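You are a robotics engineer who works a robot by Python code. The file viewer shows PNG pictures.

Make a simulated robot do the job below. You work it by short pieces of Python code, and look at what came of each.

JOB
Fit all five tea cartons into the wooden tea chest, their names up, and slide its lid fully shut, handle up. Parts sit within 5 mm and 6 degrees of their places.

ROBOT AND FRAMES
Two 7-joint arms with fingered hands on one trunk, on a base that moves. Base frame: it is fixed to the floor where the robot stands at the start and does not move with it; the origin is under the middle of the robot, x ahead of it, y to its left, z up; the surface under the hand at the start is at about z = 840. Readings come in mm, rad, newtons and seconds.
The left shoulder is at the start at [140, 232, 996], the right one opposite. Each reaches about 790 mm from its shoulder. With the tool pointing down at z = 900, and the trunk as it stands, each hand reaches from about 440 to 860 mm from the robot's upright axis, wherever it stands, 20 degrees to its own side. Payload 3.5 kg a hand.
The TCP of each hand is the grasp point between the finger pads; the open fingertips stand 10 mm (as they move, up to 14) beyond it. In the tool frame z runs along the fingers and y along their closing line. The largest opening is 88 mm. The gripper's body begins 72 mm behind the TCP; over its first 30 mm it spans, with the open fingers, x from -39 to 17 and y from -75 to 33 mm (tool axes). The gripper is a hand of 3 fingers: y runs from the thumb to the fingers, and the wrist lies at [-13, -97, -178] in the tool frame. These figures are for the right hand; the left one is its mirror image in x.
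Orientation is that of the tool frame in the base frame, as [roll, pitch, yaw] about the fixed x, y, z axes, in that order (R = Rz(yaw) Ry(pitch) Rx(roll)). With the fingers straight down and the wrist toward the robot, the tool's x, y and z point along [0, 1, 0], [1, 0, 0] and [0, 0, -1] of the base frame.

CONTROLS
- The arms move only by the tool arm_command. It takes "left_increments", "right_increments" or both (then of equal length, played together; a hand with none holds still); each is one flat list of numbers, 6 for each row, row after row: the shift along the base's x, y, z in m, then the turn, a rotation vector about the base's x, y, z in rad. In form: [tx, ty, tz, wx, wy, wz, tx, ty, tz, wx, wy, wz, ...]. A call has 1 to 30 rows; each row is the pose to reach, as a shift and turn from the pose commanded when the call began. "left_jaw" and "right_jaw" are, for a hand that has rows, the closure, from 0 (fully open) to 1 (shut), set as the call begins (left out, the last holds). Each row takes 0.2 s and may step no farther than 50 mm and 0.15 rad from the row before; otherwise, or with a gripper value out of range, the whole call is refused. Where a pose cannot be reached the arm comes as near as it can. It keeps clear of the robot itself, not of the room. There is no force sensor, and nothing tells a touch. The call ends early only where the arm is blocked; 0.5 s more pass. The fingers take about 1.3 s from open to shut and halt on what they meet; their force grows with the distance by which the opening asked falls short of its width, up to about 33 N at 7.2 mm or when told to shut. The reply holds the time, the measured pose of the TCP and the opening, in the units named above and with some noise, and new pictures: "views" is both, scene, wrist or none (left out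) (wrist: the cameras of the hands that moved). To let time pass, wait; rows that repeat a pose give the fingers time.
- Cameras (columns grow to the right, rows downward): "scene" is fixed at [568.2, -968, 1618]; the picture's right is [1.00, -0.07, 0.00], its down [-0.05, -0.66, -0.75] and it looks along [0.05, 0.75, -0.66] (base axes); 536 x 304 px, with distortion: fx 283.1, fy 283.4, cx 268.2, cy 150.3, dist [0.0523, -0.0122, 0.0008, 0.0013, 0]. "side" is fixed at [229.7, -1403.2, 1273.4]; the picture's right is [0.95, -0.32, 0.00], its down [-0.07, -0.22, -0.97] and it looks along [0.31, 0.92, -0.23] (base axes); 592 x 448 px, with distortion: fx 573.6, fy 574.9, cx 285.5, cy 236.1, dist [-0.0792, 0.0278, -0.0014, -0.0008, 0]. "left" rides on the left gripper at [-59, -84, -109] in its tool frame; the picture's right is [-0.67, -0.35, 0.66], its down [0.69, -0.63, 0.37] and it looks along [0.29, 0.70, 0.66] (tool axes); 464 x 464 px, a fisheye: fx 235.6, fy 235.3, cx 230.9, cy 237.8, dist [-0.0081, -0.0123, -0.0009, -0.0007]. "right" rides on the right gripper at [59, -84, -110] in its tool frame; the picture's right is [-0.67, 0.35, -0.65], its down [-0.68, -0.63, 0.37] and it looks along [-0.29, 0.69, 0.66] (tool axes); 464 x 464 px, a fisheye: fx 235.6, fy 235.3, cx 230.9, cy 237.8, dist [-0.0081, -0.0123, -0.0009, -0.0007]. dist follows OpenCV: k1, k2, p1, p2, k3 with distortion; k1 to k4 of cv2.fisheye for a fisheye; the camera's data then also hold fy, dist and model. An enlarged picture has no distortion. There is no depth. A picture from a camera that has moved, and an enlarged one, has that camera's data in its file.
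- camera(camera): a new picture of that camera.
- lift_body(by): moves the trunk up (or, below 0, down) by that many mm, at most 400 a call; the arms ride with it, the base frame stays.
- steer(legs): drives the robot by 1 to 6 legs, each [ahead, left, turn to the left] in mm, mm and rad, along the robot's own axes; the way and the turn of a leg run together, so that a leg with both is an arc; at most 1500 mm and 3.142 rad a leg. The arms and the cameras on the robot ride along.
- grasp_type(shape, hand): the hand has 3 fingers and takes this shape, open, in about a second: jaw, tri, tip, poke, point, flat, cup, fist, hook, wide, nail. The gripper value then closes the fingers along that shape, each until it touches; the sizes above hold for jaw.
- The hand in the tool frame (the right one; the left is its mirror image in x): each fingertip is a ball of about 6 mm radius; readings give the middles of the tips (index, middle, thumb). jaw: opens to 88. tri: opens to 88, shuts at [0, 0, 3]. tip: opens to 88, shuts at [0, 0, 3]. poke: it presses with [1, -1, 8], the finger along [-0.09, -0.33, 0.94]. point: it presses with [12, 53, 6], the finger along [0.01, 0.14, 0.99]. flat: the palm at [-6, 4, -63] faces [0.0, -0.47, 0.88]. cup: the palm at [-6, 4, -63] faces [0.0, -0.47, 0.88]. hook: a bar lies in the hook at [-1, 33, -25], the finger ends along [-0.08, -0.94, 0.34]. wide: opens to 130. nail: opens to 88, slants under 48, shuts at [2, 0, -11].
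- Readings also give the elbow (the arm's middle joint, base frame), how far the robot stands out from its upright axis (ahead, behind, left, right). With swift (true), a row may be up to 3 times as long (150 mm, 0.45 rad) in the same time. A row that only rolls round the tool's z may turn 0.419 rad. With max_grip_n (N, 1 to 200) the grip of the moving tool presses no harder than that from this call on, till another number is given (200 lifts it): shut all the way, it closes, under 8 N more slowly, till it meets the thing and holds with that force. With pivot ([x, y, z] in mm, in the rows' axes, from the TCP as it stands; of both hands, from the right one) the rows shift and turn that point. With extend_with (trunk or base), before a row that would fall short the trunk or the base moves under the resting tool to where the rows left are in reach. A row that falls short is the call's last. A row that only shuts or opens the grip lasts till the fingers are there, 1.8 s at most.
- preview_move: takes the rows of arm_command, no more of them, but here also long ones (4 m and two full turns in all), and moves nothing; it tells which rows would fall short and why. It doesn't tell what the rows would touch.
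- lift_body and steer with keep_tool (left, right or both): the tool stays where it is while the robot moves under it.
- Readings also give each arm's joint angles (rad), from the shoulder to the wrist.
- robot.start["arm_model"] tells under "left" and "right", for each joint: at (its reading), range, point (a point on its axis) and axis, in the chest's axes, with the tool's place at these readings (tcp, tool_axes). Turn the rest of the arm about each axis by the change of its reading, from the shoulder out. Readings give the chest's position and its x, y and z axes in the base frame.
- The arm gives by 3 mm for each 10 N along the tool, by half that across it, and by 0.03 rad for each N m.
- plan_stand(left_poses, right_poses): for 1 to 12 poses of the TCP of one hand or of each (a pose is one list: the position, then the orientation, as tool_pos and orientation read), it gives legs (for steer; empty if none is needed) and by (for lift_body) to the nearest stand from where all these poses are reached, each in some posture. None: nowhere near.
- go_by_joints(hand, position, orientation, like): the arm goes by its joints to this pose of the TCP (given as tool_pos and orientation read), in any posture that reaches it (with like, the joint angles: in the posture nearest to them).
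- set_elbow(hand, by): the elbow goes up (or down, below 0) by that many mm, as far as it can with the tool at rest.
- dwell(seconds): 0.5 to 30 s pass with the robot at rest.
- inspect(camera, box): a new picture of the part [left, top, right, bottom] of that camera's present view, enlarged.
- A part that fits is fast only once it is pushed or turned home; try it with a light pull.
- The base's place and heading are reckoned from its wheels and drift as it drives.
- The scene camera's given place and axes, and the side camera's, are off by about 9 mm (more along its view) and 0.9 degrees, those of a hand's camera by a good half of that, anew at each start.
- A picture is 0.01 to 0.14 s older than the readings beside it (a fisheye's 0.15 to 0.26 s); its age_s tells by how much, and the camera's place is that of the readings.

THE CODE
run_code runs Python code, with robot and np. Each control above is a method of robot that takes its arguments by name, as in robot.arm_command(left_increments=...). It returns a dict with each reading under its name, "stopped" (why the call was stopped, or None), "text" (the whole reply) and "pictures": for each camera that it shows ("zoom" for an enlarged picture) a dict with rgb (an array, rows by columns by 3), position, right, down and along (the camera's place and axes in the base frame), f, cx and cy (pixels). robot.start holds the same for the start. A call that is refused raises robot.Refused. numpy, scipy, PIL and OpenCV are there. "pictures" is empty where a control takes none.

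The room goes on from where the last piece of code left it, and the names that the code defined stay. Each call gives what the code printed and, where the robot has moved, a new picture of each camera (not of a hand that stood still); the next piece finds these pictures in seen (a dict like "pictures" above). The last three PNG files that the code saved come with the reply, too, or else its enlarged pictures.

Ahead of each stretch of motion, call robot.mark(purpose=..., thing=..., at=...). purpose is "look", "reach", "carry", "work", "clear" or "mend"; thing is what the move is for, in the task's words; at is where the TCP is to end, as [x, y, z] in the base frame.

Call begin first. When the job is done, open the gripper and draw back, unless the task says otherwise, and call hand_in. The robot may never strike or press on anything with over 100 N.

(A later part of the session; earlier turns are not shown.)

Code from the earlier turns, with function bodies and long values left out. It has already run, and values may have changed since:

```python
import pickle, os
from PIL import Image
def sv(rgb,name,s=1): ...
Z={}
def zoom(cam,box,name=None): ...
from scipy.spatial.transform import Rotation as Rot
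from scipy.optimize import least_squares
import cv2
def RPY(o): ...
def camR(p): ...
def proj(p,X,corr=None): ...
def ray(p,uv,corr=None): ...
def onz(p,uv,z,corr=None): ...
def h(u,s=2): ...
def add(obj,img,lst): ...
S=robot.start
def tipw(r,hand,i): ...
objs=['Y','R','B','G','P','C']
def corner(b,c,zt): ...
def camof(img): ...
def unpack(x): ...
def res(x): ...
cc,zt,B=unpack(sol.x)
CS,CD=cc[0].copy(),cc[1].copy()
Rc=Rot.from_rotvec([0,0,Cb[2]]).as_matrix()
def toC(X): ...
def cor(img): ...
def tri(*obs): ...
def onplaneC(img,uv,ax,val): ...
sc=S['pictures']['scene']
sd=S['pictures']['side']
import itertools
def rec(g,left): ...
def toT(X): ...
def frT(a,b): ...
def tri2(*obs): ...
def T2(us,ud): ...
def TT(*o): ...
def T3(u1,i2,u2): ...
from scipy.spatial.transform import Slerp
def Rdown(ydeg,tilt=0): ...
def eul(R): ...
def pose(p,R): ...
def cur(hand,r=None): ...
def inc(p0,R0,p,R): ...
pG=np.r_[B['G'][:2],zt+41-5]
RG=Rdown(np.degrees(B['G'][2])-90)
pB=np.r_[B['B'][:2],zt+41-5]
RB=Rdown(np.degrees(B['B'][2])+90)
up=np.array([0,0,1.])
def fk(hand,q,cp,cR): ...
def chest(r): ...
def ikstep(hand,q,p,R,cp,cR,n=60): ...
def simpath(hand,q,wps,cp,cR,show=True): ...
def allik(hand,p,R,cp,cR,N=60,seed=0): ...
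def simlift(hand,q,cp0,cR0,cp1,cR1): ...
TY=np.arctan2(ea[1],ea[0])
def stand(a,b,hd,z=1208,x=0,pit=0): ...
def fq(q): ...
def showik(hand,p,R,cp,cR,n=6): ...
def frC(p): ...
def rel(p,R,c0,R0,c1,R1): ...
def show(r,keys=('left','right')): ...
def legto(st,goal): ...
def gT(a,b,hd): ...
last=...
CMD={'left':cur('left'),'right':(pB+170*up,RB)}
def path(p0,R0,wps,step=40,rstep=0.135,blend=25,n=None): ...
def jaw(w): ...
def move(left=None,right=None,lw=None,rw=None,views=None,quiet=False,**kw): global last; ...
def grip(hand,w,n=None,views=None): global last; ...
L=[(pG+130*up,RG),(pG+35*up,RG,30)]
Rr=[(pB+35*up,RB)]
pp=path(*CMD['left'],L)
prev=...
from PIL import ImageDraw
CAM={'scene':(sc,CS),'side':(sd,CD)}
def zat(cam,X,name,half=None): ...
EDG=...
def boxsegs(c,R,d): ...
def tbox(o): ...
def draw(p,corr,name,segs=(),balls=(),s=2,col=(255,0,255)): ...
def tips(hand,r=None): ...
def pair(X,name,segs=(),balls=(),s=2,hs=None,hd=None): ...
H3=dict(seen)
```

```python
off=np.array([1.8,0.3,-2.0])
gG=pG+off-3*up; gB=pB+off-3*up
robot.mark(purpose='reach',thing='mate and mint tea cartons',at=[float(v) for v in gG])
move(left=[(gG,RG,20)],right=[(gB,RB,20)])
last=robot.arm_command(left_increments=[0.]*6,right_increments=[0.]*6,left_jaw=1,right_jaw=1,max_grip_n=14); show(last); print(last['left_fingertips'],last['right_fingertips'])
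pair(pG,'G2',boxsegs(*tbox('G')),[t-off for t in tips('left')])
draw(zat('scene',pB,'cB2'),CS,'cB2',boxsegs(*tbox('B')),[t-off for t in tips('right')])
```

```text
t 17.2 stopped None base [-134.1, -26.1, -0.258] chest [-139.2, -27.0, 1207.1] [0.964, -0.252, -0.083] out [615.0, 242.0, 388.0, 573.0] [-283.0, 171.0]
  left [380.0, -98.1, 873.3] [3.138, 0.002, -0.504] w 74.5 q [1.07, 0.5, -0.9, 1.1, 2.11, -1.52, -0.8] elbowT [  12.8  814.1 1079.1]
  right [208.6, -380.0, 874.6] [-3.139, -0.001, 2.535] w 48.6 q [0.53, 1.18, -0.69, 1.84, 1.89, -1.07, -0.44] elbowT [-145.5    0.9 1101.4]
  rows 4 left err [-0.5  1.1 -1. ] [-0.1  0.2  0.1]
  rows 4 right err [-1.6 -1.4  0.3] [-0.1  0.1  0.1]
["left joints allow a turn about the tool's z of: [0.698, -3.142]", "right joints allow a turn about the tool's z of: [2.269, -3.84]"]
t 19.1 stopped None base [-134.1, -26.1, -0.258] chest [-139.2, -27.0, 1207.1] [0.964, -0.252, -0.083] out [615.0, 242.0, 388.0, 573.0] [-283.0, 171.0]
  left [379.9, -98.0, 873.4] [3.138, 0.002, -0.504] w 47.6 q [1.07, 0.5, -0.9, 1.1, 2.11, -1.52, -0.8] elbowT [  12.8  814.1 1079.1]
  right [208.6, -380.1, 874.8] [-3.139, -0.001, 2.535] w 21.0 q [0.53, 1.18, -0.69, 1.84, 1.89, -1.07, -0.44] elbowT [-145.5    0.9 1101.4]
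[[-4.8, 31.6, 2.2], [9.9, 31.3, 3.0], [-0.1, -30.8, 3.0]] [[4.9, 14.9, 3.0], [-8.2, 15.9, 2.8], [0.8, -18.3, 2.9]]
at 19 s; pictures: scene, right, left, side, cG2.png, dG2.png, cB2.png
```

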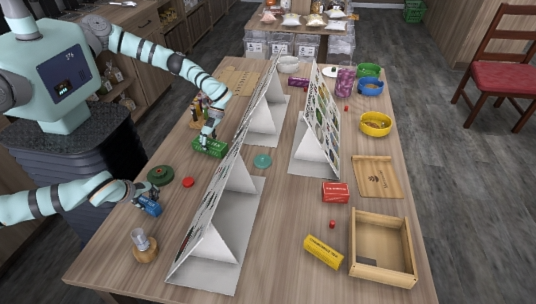

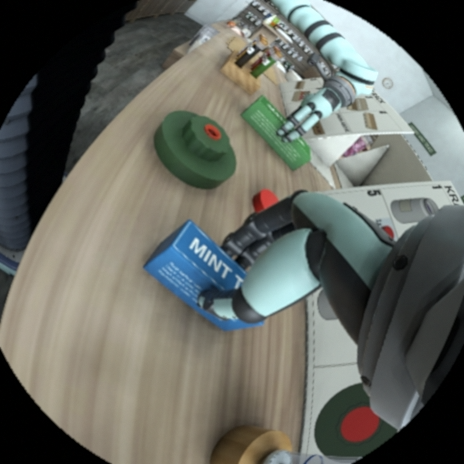

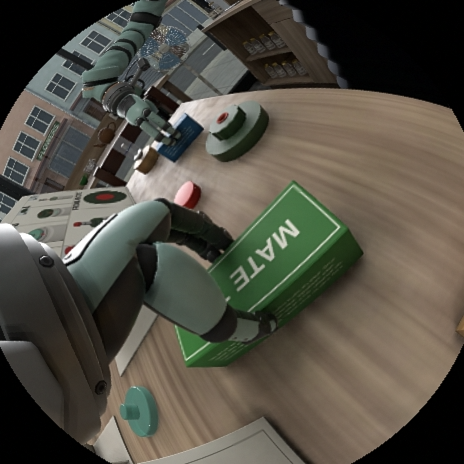

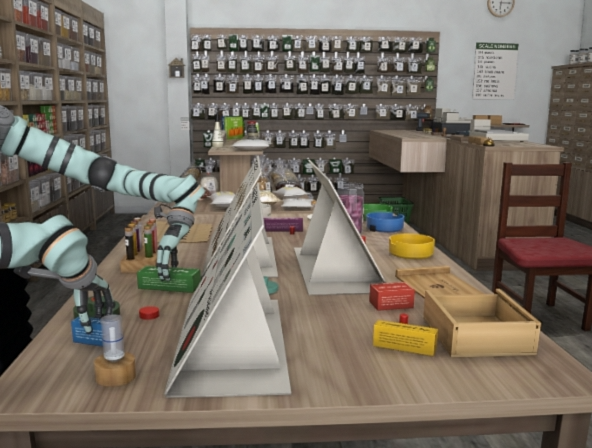

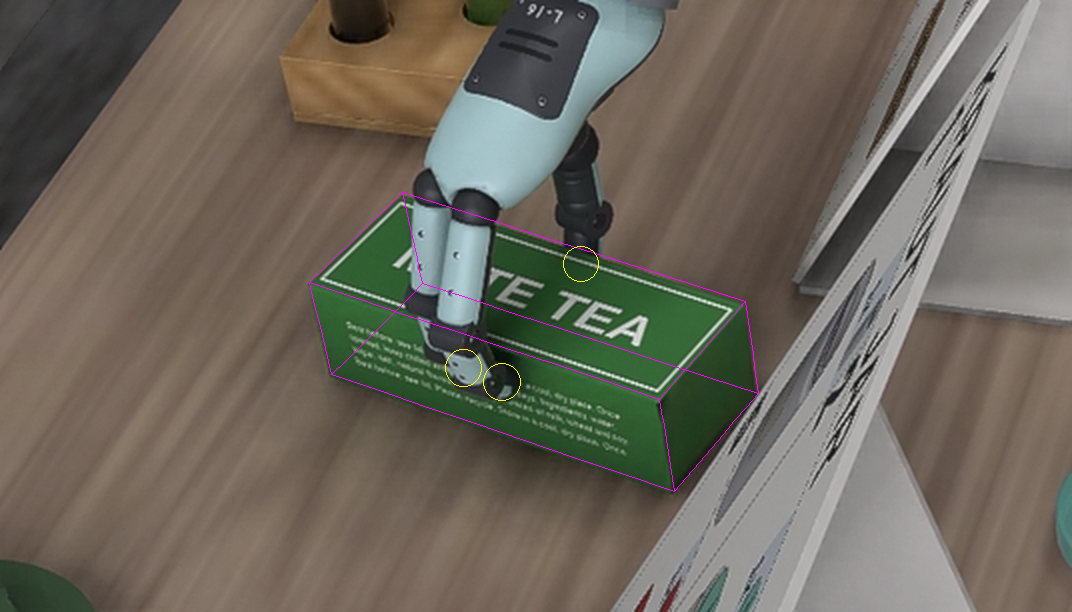

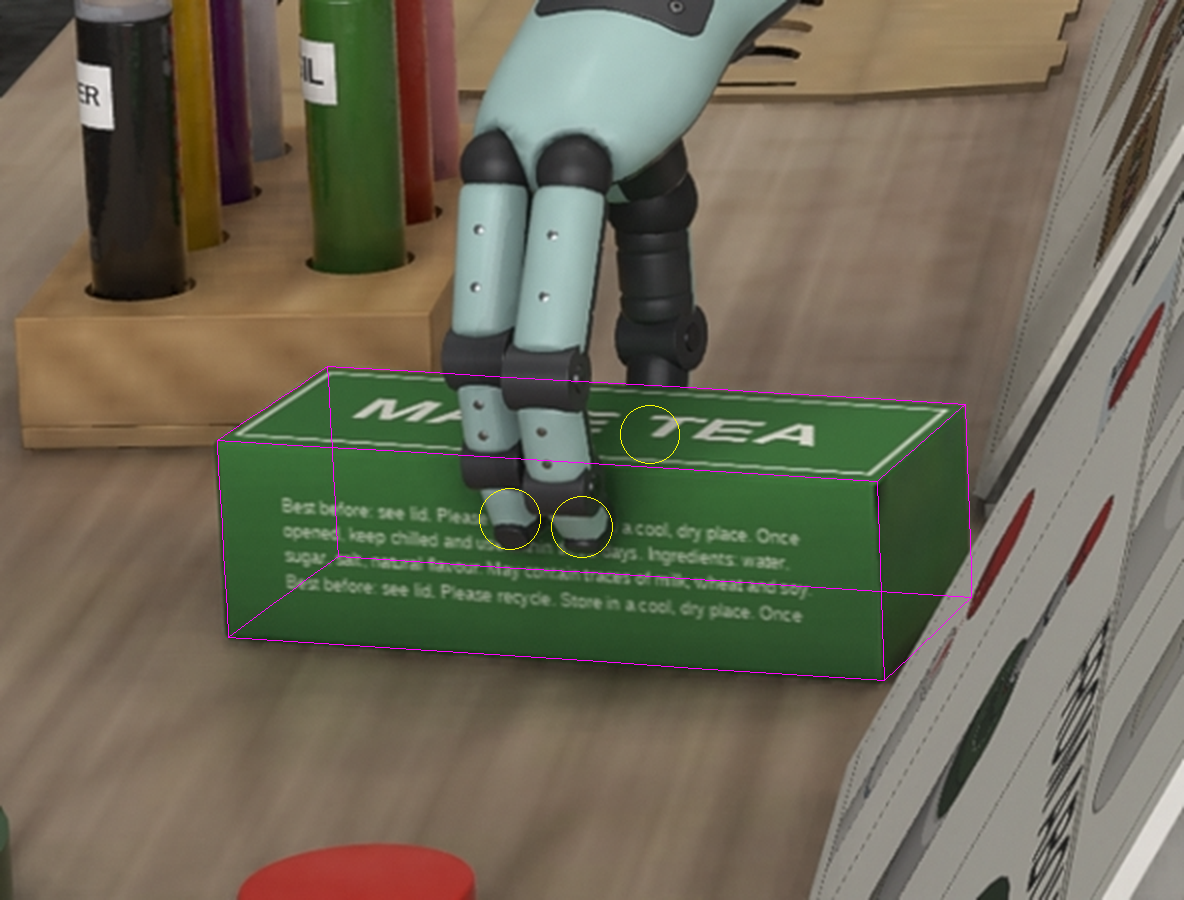

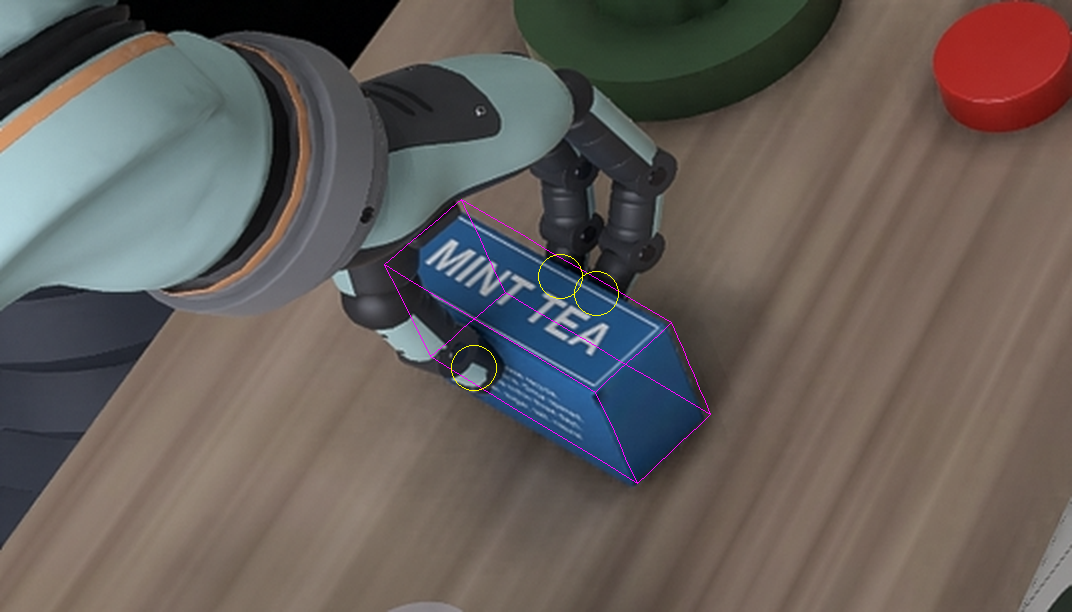

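```python
H4=dict(seen); r4=last
def Tp(a,b,z): return np.r_[frT(a,b),z]
TYd=np.degrees(TY)
robot.mark(purpose='carry',thing='mate and mint tea cartons',at=[float(v) for v in Tp(120,620,1060)])
move(left=[(gG+50*up,RG,25),(Tp(190,575,1000),Rdown(TYd-75)),(Tp(120,620,1060),Rdown(TYd))],
     right=[(gB+60*up,RB,15),(Tp(120,270,1060),Rdown(TYd+88),15)])
for uv in [(183,278),(200,305),(560,298),(612,262),(663,150),(645,112),(250,175)]: print([onz(Z['c15'],h(uv),z,CS)[:2] for z in (860,880,900)])
```

```text
t 23.7 stopped None base [-134.1, -26.1, -0.258] chest [-139.4, -26.6, 1207.0] [0.964, -0.252, -0.083] out [486.0, 242.0, 477.0, 571.0] [-283.0, 171.0]
  left [301.4, -19.8, 1059.7] [3.136, -0.001, 1.317] w 0.0 q [1.47, 1.05, -1.19, 2.33, 1.61, -1.9, 2.2] elbowT [  -5.4  920.2 1242.6]
  right [213.0, -358.0, 1059.4] [-3.14, -0.001, 2.85] w 20.5 q [0.93, 1.32, -0.64, 1.9, 2.45, -1.54, -0.36] elbowT [-100.2    3.3 1191.3]
  rows 17 left err [-1.1  0.  -0.3] [-0.  -0.3  0.1]
  rows 17 right err [-1.1  0.5 -0.6] [-0.1  0.1 -0.1]
["left joints allow a turn about the tool's z of: [2.443, -1.571]", "right joints allow a turn about the tool's z of: [2.269, -0.698]"]
[array([-314.8,    7.2]), array([-291.6,  -18.8]), array([-268.3,  -44.8])]
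[array([-275.8,  -38.1]), array([-253.5,  -62.8]), array([-231.3,  -87.6])]
[array([ 81.3, -53. ]), array([ 94. , -77.4]), array([ 106.8, -101.8])]
[array([119.5,   1.9]), array([131.2, -24. ]), array([142.9, -49.8])]
[array([128.4, 211.2]), array([139.9, 179.8]), array([151.4, 148.4])]
[array([ 88.6, 298.3]), array([101.2, 264.6]), array([113.7, 230.9])]
[array([-333.9,  194. ]), array([-310.1,  163.1]), array([-286.4,  132.1])]
at 24 s; pictures: scene, right, left, side
```

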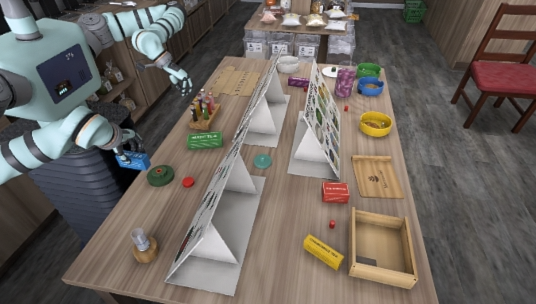

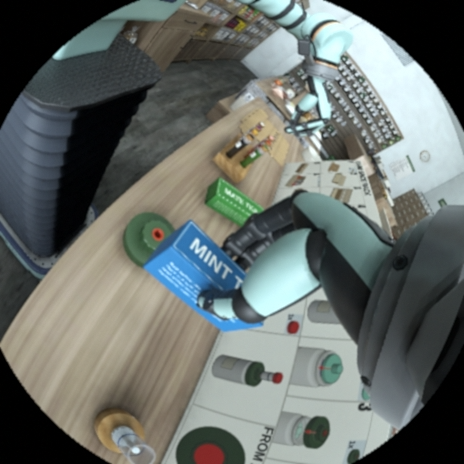

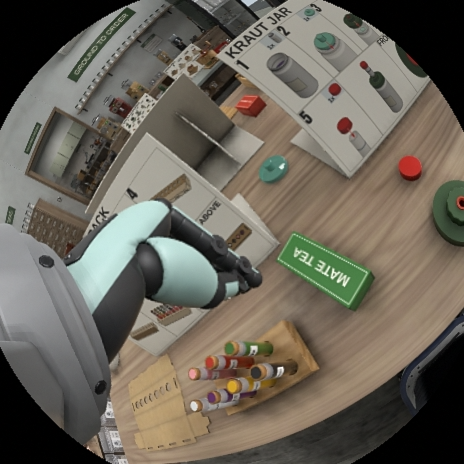

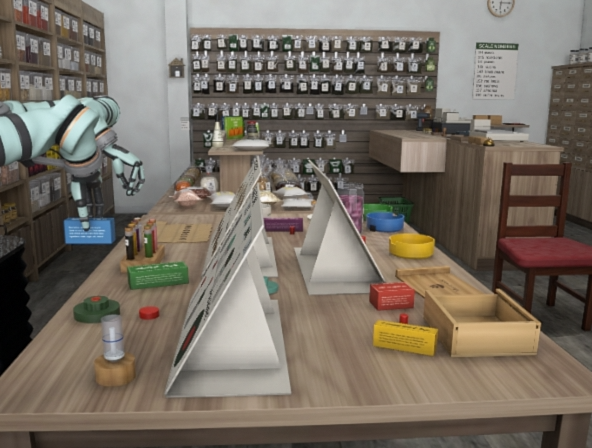

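```python
H5=dict(seen); r5=last
print(last['left_fingertips'],last['right_fingertips'])
draw(zat('scene',Tp(190,575,870),'cG3'),CS,'cG3'); draw(zat('side',Tp(190,575,890),'dG3'),CD,'dG3')
a=np.hstack([H4['left']['rgb'][130:400,130:400],H3['left']['rgb'][130:400,130:400]]); b=np.hstack([H4['right']['rgb'][130:400,100:370],H5['right']['rgb'][130:400,100:370]])
sv(np.vstack([a,b]),'a.png',2.4)
```

```text
[[-5.9, -0.5, 2.7], [10.8, 6.6, 4.3], [2.3, 1.2, 0.9]] [[4.9, 14.9, 3.0], [-8.2, 15.9, 2.8], [0.8, -18.3, 2.9]]
at 26 s; pictures: cG3.png, dG3.png, a.png
```

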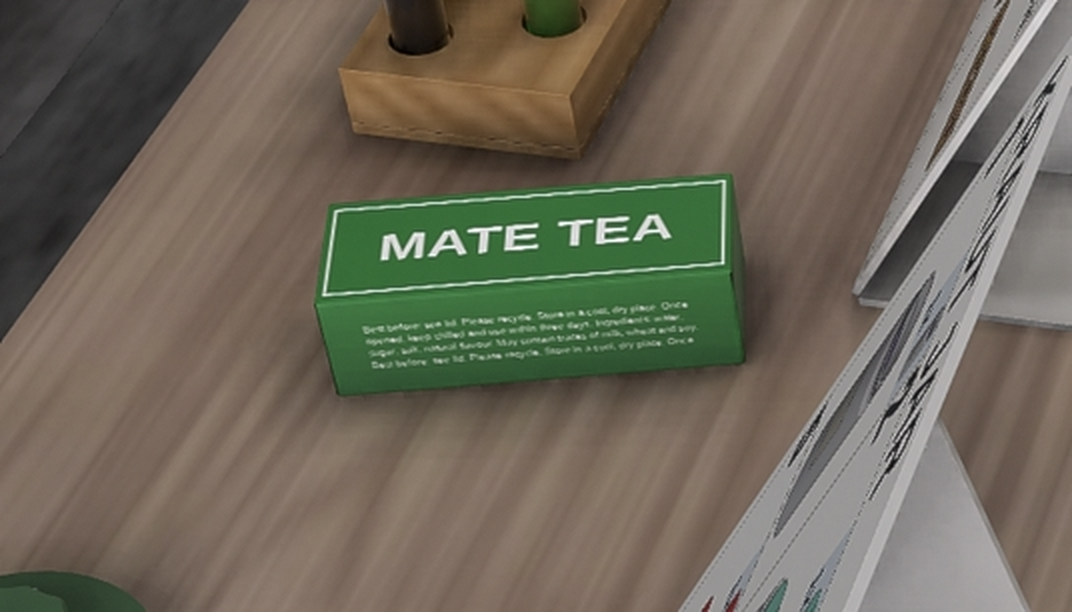

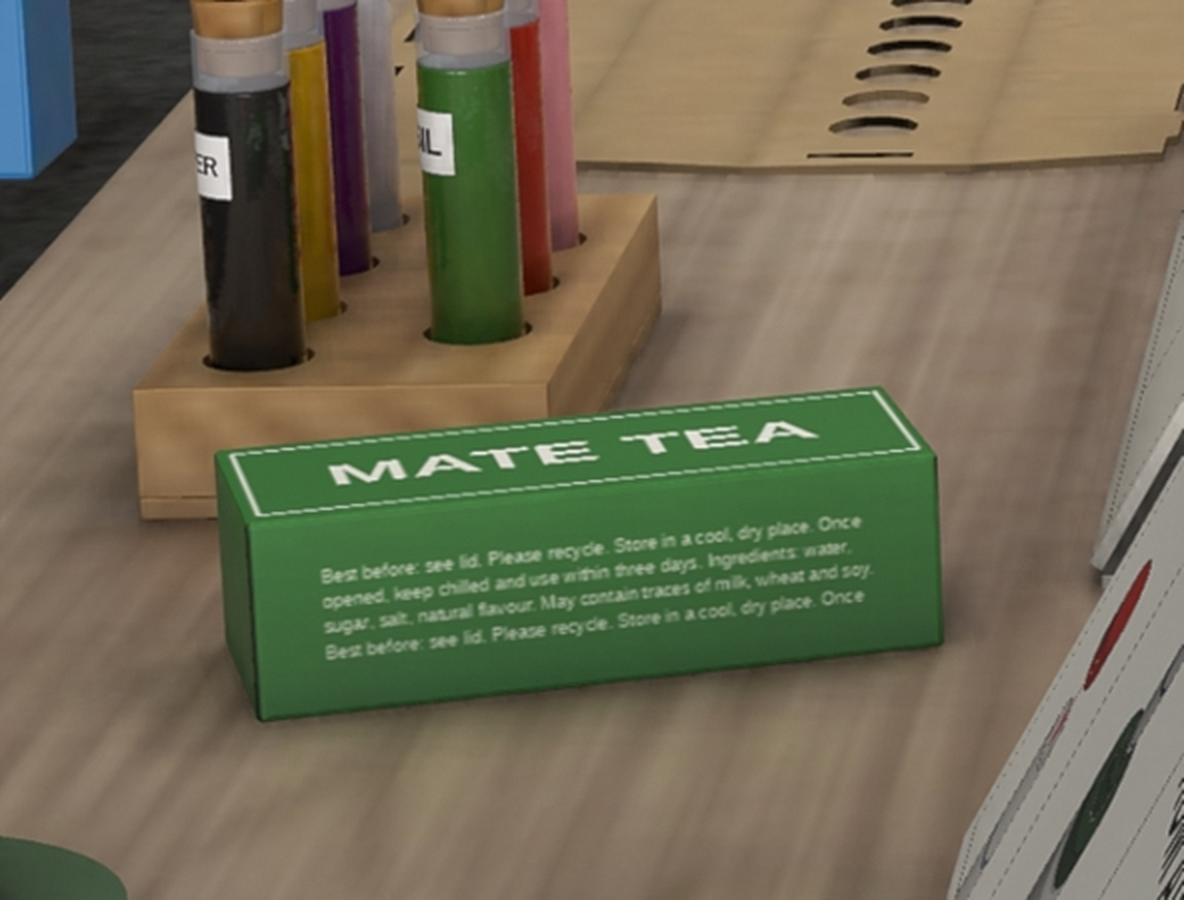

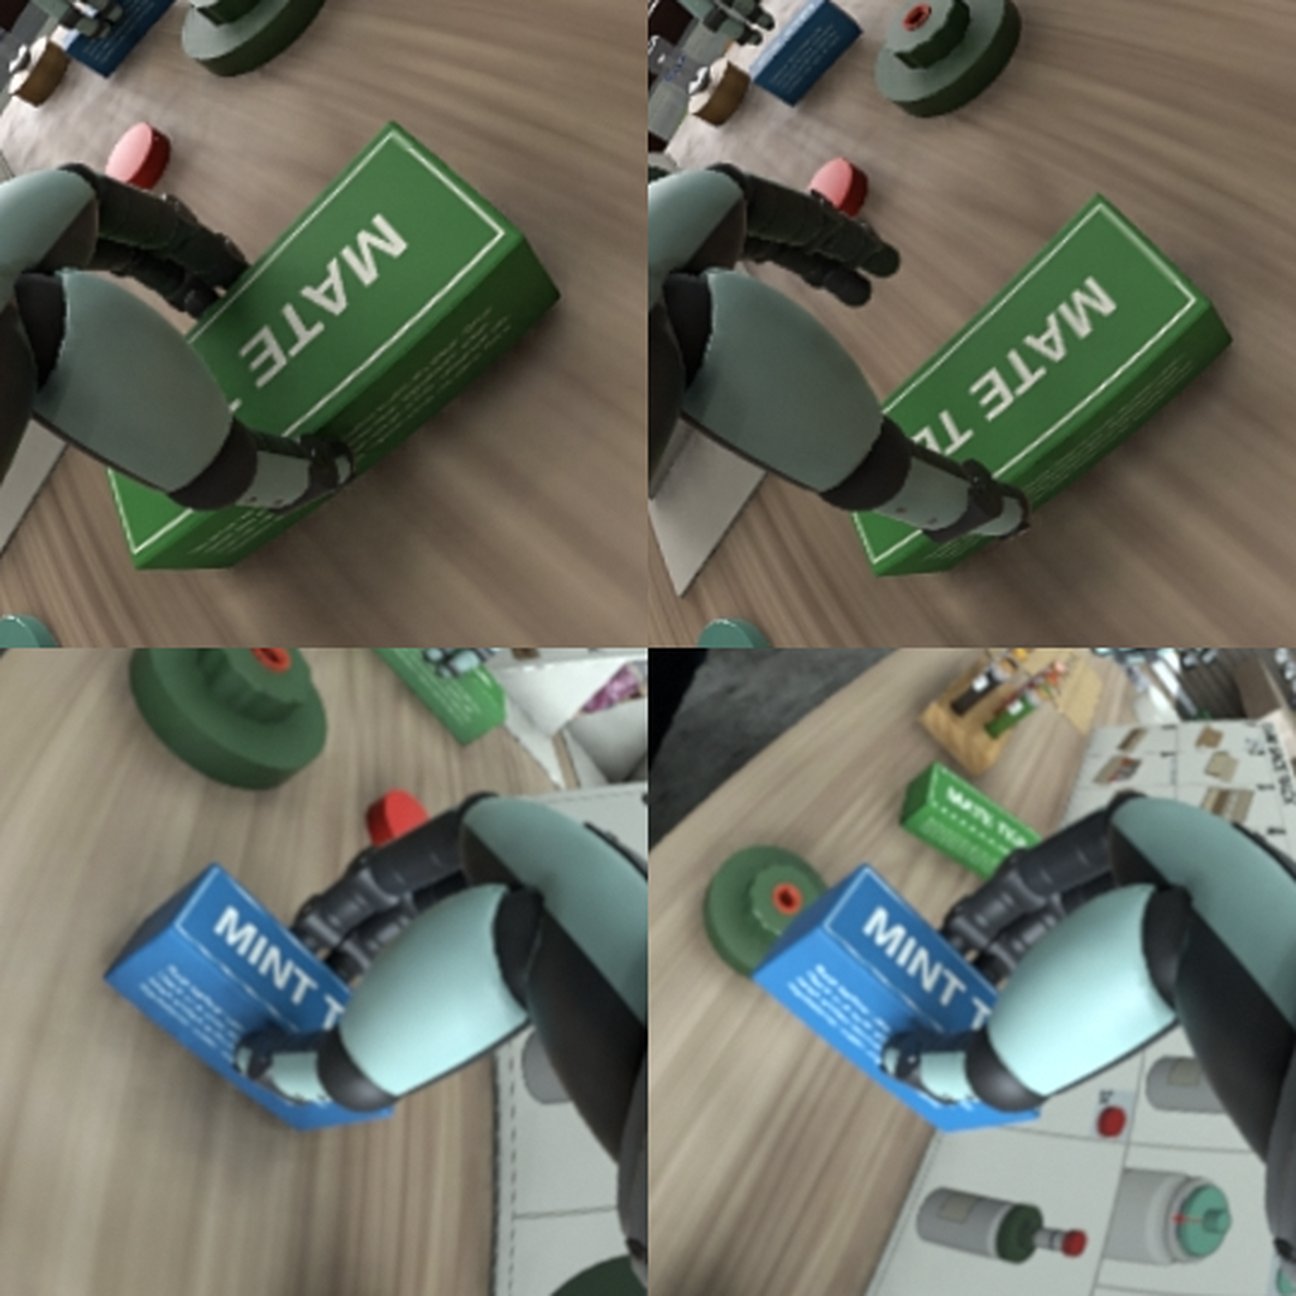

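```python
DIM={o:B[o][3:6].copy() for o in objs}
def fitbox(o,obs,c0,R0,free=False,z=None,prior=None):
    d=DIM[o]
    def mk(x):
        if free: return c0+x[:3],Rot.from_rotvec(x[3:]).as_matrix()@R0
        return c0+np.r_[x[:2],0],Rot.from_rotvec([0,0,x[2]]).as_matrix()@R0
    def f(x):
        c,R=mk(x); r=[]
        for img,lst in obs.items():
            for k,uv in lst: r+=list(proj(Z[img],c+R@(np.array([k[0],k[1],2*k[2]-1])*d/2),cor(img))[0]-h(uv))
        return np.array(r)
    s=least_squares(f,np.zeros(6 if free else 3),x_scale='jac'); c,R=mk(s.x)
    print(o,'fit rms %.2f max %.2f'%(np.sqrt(np.mean(s.fun**2)),np.abs(s.fun).max()),'c',c,'C',toC(c),'rot in C',Rot.from_matrix(Rc.T@R).as_euler('xyz',degrees=True).round(2).tolist())
    return c,R
c,R,d=tbox('G')
cG,RGc=fitbox('G',{'cG3':[((-1,1,1),(330,205)),((1,1,1),(732,173)),((1,-1,1),(731,269)),((-1,-1,1),(315,303)),((-1,-1,0),(337,396)),((1,-1,0),(745,363))],
 'dG3':[((-1,1,1),(216,452)),((1,1,1),(881,386)),((1,-1,1),(936,452)),((-1,-1,1),(248,522)),((-1,-1,0),(260,721)),((1,-1,0),(943,644))]},c,R)
yG=np.degrees(np.arctan2(RGc[1,0],RGc[0,0])); print(yG,toT(cG))
RG=Rdown(yG-90); gG=np.r_[cG[:2],zt+41-13]+off
robot.mark(purpose='mend',thing='mate tea carton that slipped',at=[float(v) for v in gG])
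move(left=[(gG+75*up,RG),(gG+25*up,RG,30),(gG,RG,18)],lw=76)
grip('left',0,n=26,views='wrist'); HA=last['pictures']['left']; rA=last
move(left=[(gG+15*up,RG,8)],views='wrist'); print(last['left_fingertips'])
HB=robot.camera(camera='left')['pictures']['left']
pair(gG,'G4',boxsegs(cG+15*up,RGc,d),[t-off for t in tips('left')])
sv(np.hstack([HA['rgb'][130:400,130:400],HB['rgb'][130:400,130:400]]),'a.png',2.4)
```

```text
G fit rms 0.40 max 0.95 c [355.7 -62.4 863.8] C [-660.8  334.2   20.5] rot in C [0.0, 0.0, 19.69]
3.2360788253890234 [182.1 592.2 863.8]
t 29.7 stopped None base [-134.1, -26.1, -0.258] chest [-139.2, -26.6, 1207.0] [0.964, -0.252, -0.083] out [521.0, 242.0, 470.0, 571.0] [-283.0, 171.0]
  left [357.2, -60.6, 870.0] [3.14, -0.002, 0.056] w 76.4 q [0.97, 0.81, -1.07, 1.62, 1.68, -0.99, -0.16] elbowT [ -24.3  904.6 1096.9]
  rows 14 left err [-0.3  1.5  0.7] [-0.1 -0.1 -0. ]
["left joints allow a turn about the tool's z of: [3.84, -2.269]"]
left width 50.2 [[-4.8, 33.6, 4.9], [9.6, 33.9, 2.5], [-0.6, -27.4, 2.3]] None
t 32.4 stopped None base [-134.1, -26.1, -0.258] chest [-139.1, -26.6, 1207.0] [0.964, -0.252, -0.083] out [521.0, 242.0, 473.0, 571.0] [-283.0, 171.0]
  left [357.3, -60.9, 884.9] [3.142, -0.003, 0.056] w 49.1 q [0.99, 0.83, -1.07, 1.65, 1.7, -1.01, -0.13] elbowT [ -20.8  907.5 1103.5]
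  rows 3 left err [-0.2  1.2  0.6] [ 0.  -0.2 -0. ]
["left joints allow a turn about the tool's z of: [4.014, -2.094]"]
[[-4.8, 33.6, 4.9], [9.6, 33.9, 2.5], [0.4, -27.1, 1.9]]
at 32 s; pictures: scene, left, side, cG4.png, dG4.png, a.png
```

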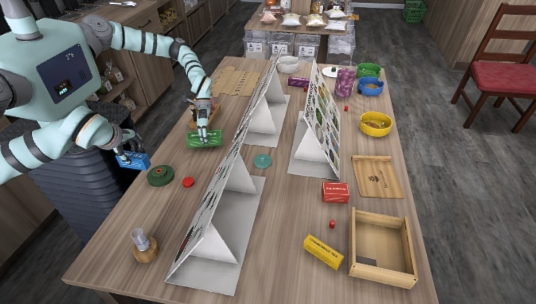

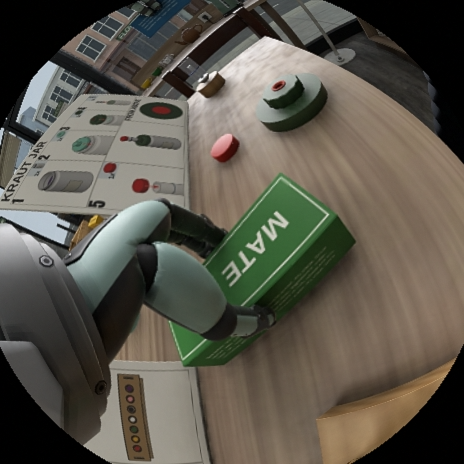

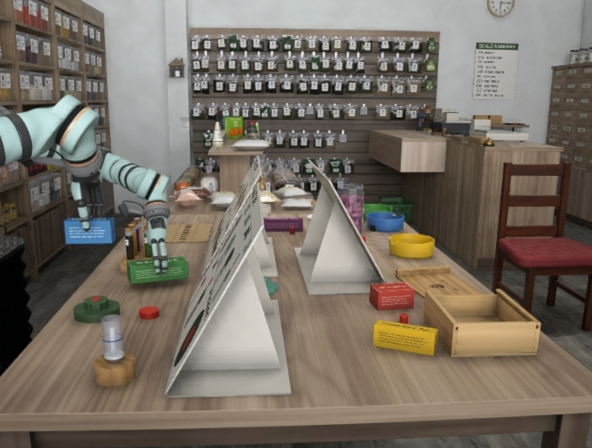

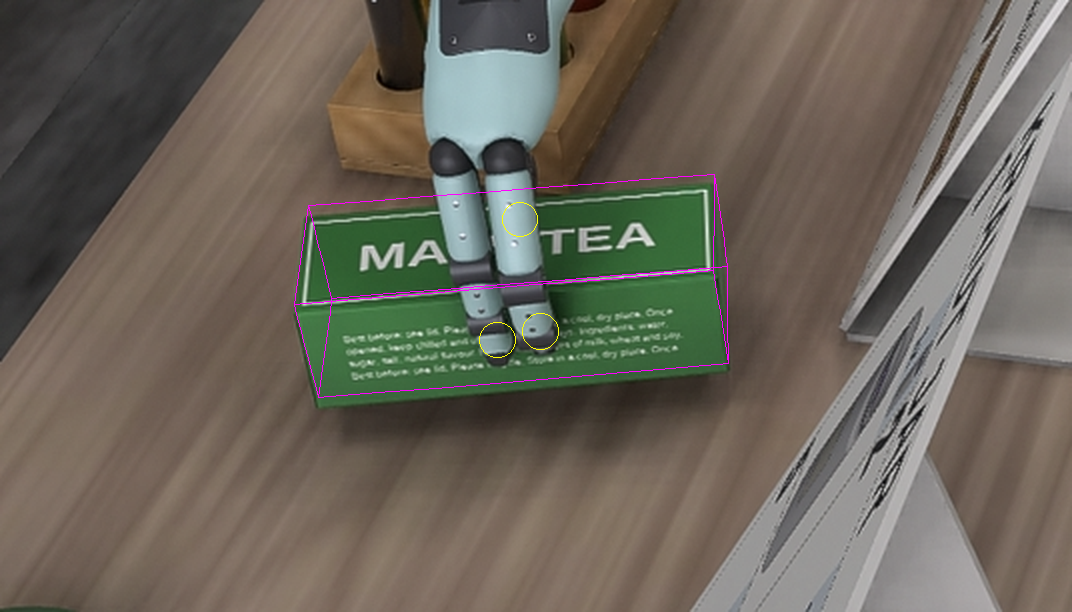

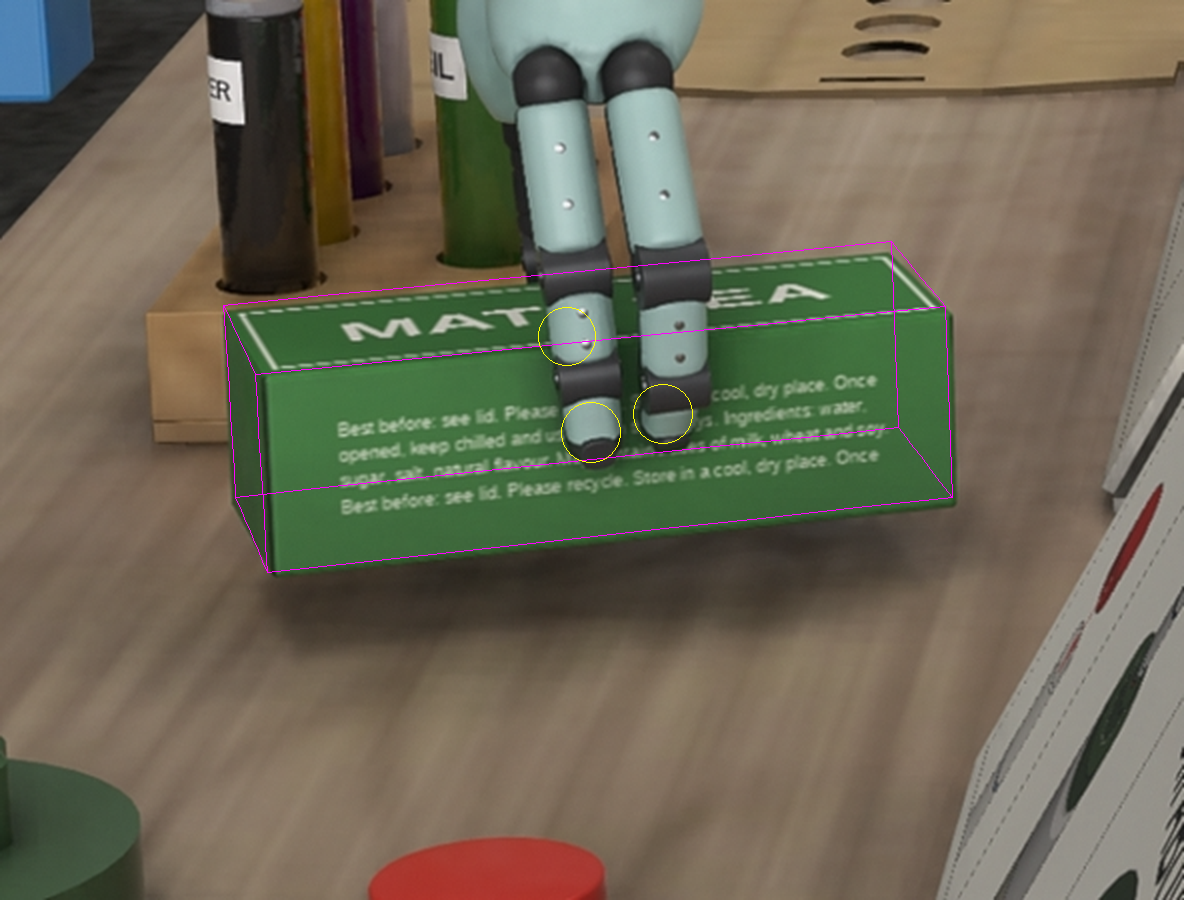

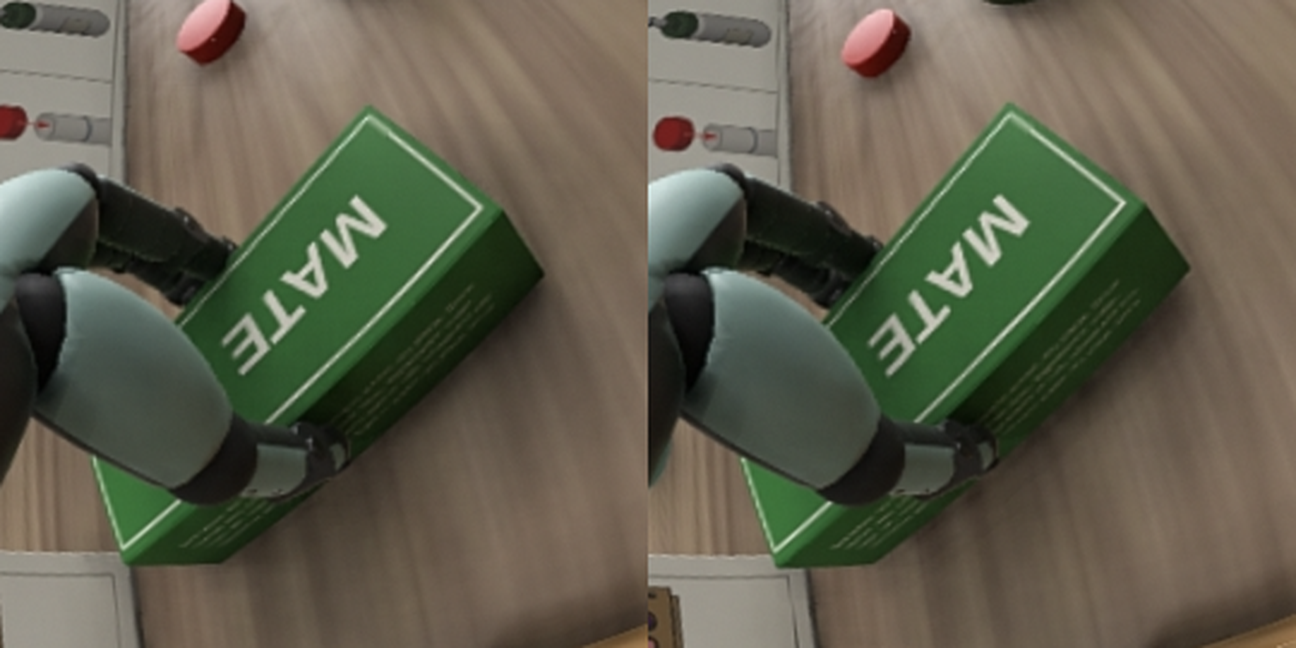

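```python
def flow(Pa,Pb,pts):
    g=lambda P:cv2.GaussianBlur(cv2.cvtColor(P['rgb'],cv2.COLOR_RGB2GRAY),(3,3),0)
    a,b=g(Pa),g(Pb); out=[]
    for u,v in pts:
        T=a[v-9:v+10,u-9:u+10]; Sx=b[v-21:v+22,u-21:u+22]
        T=cv2.resize(T,None,fx=5,fy=5,interpolation=cv2.INTER_CUBIC); Sx=cv2.resize(Sx,None,fx=5,fy=5,interpolation=cv2.INTER_CUBIC)
        m=cv2.matchTemplate(Sx,T,cv2.TM_CCOEFF_NORMED); _,mx,_,l=cv2.minMaxLoc(m); out.append((round(l[0]/5-12,1),round(l[1]/5-12,1),round(mx,2)))
    return out
GP=[(283,182),(326,217),(278,222),(238,273),(187,353)]
print(flow(HA,HB,GP))
last=robot.dwell(seconds=1.5); HC=robot.camera(camera='left')['pictures']['left']
print(flow(HB,HC,GP),last['left_fingertips'],last['left_grip_width'])
```

```text
[(-2.6, -1.0, 0.98), (-2.2, -1.8, 0.99), (-2.0, -0.8, 1.0), (-0.8, 0.2, 0.98), (1.4, 1.0, 0.99)]
[(1.0, 0.8, 0.99), (0.6, 1.8, 1.0), (0.4, 0.8, 0.99), (-0.4, 0.0, 0.99), (-1.2, -1.2, 0.99)] [[-4.8, 33.6, 4.9], [9.6, 33.9, 2.5], [0.4, -27.1, 1.9]] 48.4
at 34 s; pictures: scene, side
```

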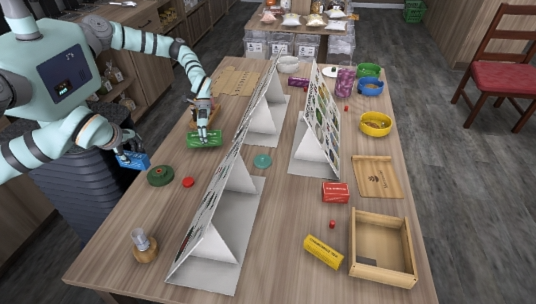

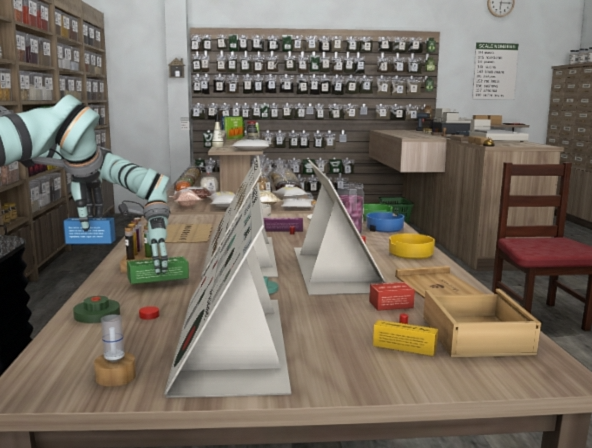

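```python
last=robot.dwell(seconds=2.5); HD=robot.camera(camera='left')['pictures']['left']
print(flow(HC,HD,GP),flow(HA,HD,GP),last['left_fingertips'],last['left_grip_width'])
HR=robot.camera(camera='right')['pictures']['right']; BP=[(190,226),(150,266),(203,250),(218,265)]
print(flow(H4['right'],HR,BP),last['right_fingertips'],last['right_grip_width'])
pair(gG,'G5',boxsegs(cG+15*up,RGc,d),[t-off for t in tips('left')])
```

```text
[(1.6, 1.0, 0.98), (0.4, 4.4, 0.99), (0.2, 2.2, 0.98), (-1.0, 0.8, 0.99), (-1.0, -3.2, 0.98)] [(0.0, 0.6, 0.96), (-1.0, 4.4, 0.99), (-1.4, 2.2, 0.97), (-2.2, 1.0, 0.99), (-0.8, -3.4, 0.99)] [[-4.8, 33.6, 4.9], [9.0, 33.8, 4.0], [1.2, -27.9, 1.9]] 48.4
[(0.2, 0.4, 0.9), (-9.4, 6.4, 0.54), (0.0, 0.4, 0.99), (-0.2, 0.8, 0.98)] [[5.0, 15.2, 4.2], [-8.9, 15.6, 2.9], [-0.6, -19.5, 2.4]] 19.7
at 36 s; pictures: scene, side, cG5.png, dG5.png
```

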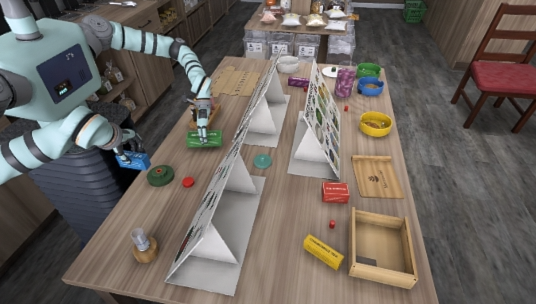

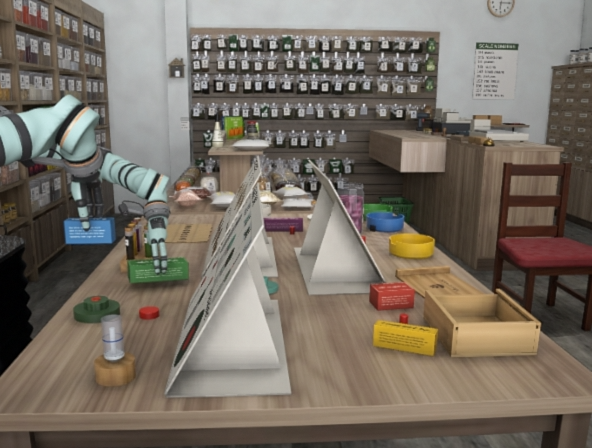

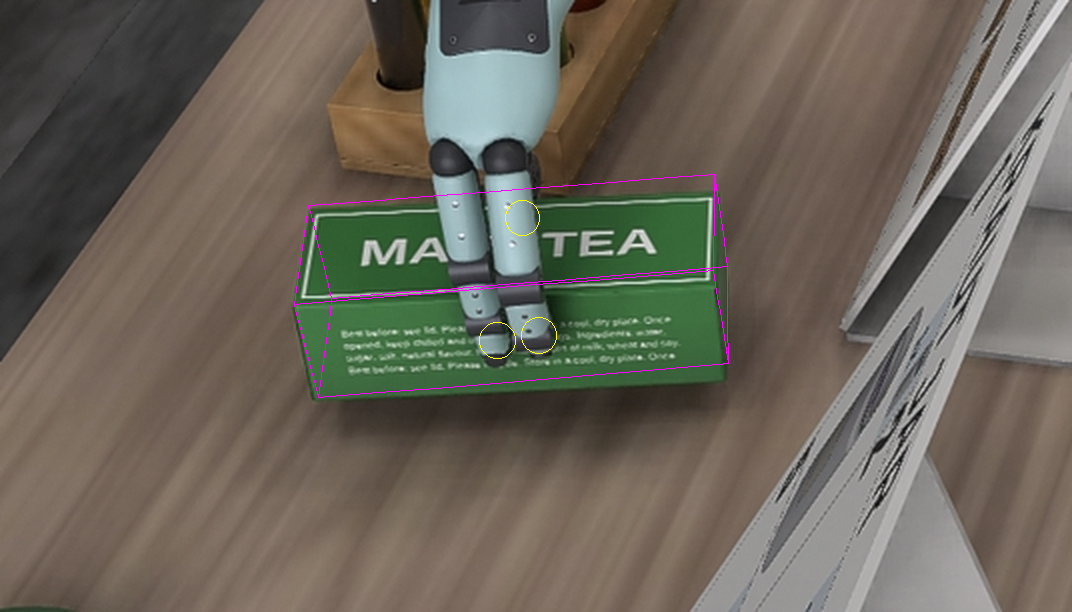

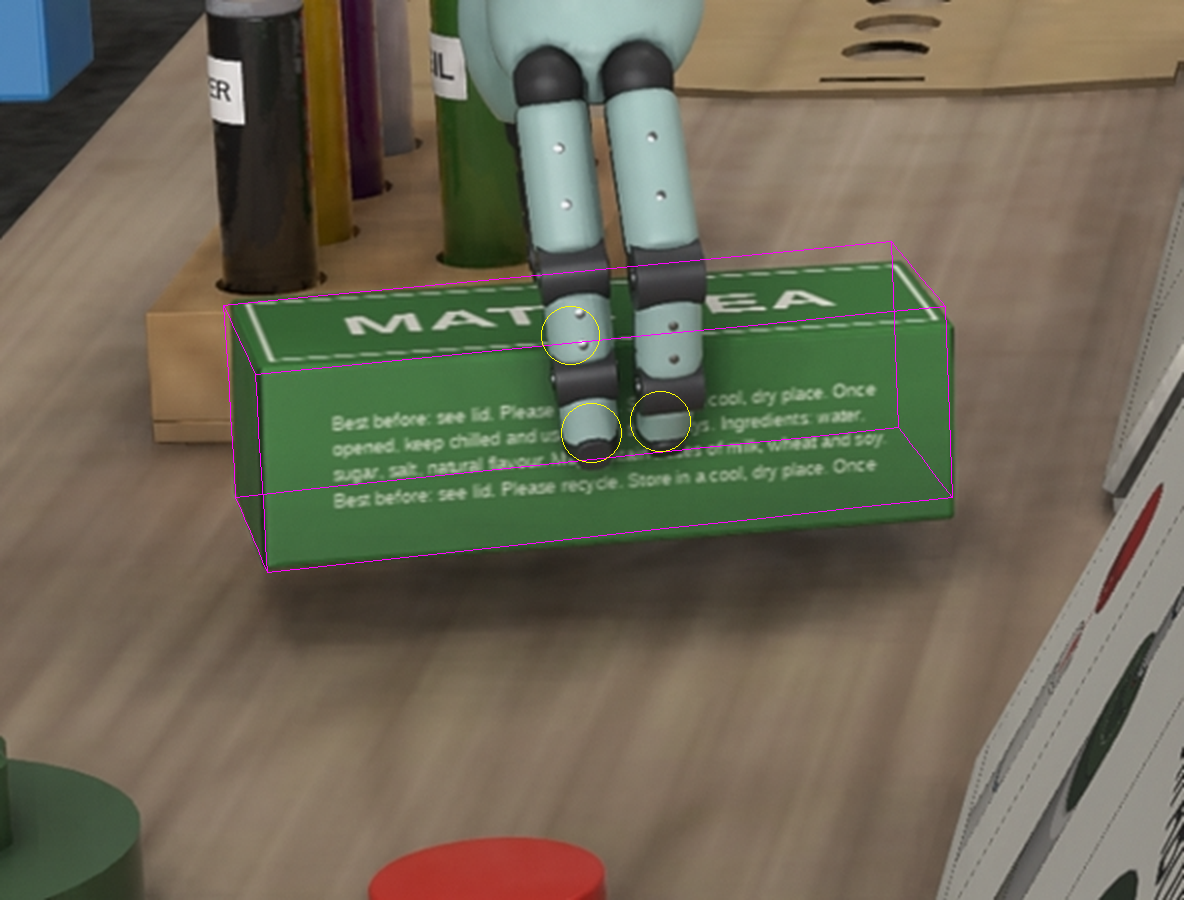

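```python
p=zoom('left',[200,270,310,380],'l2'); sv(p['rgb'],'l2.png',2)
p=zoom('left',[150,180,260,290],'l3'); sv(p['rgb'],'l3.png',2)
p=zoom('right',[190,110,320,240],'r4'); sv(p['rgb'],'r4.png',2)
```

```text
at 36 s; pictures: l2.png, l3.png, r4.png
```

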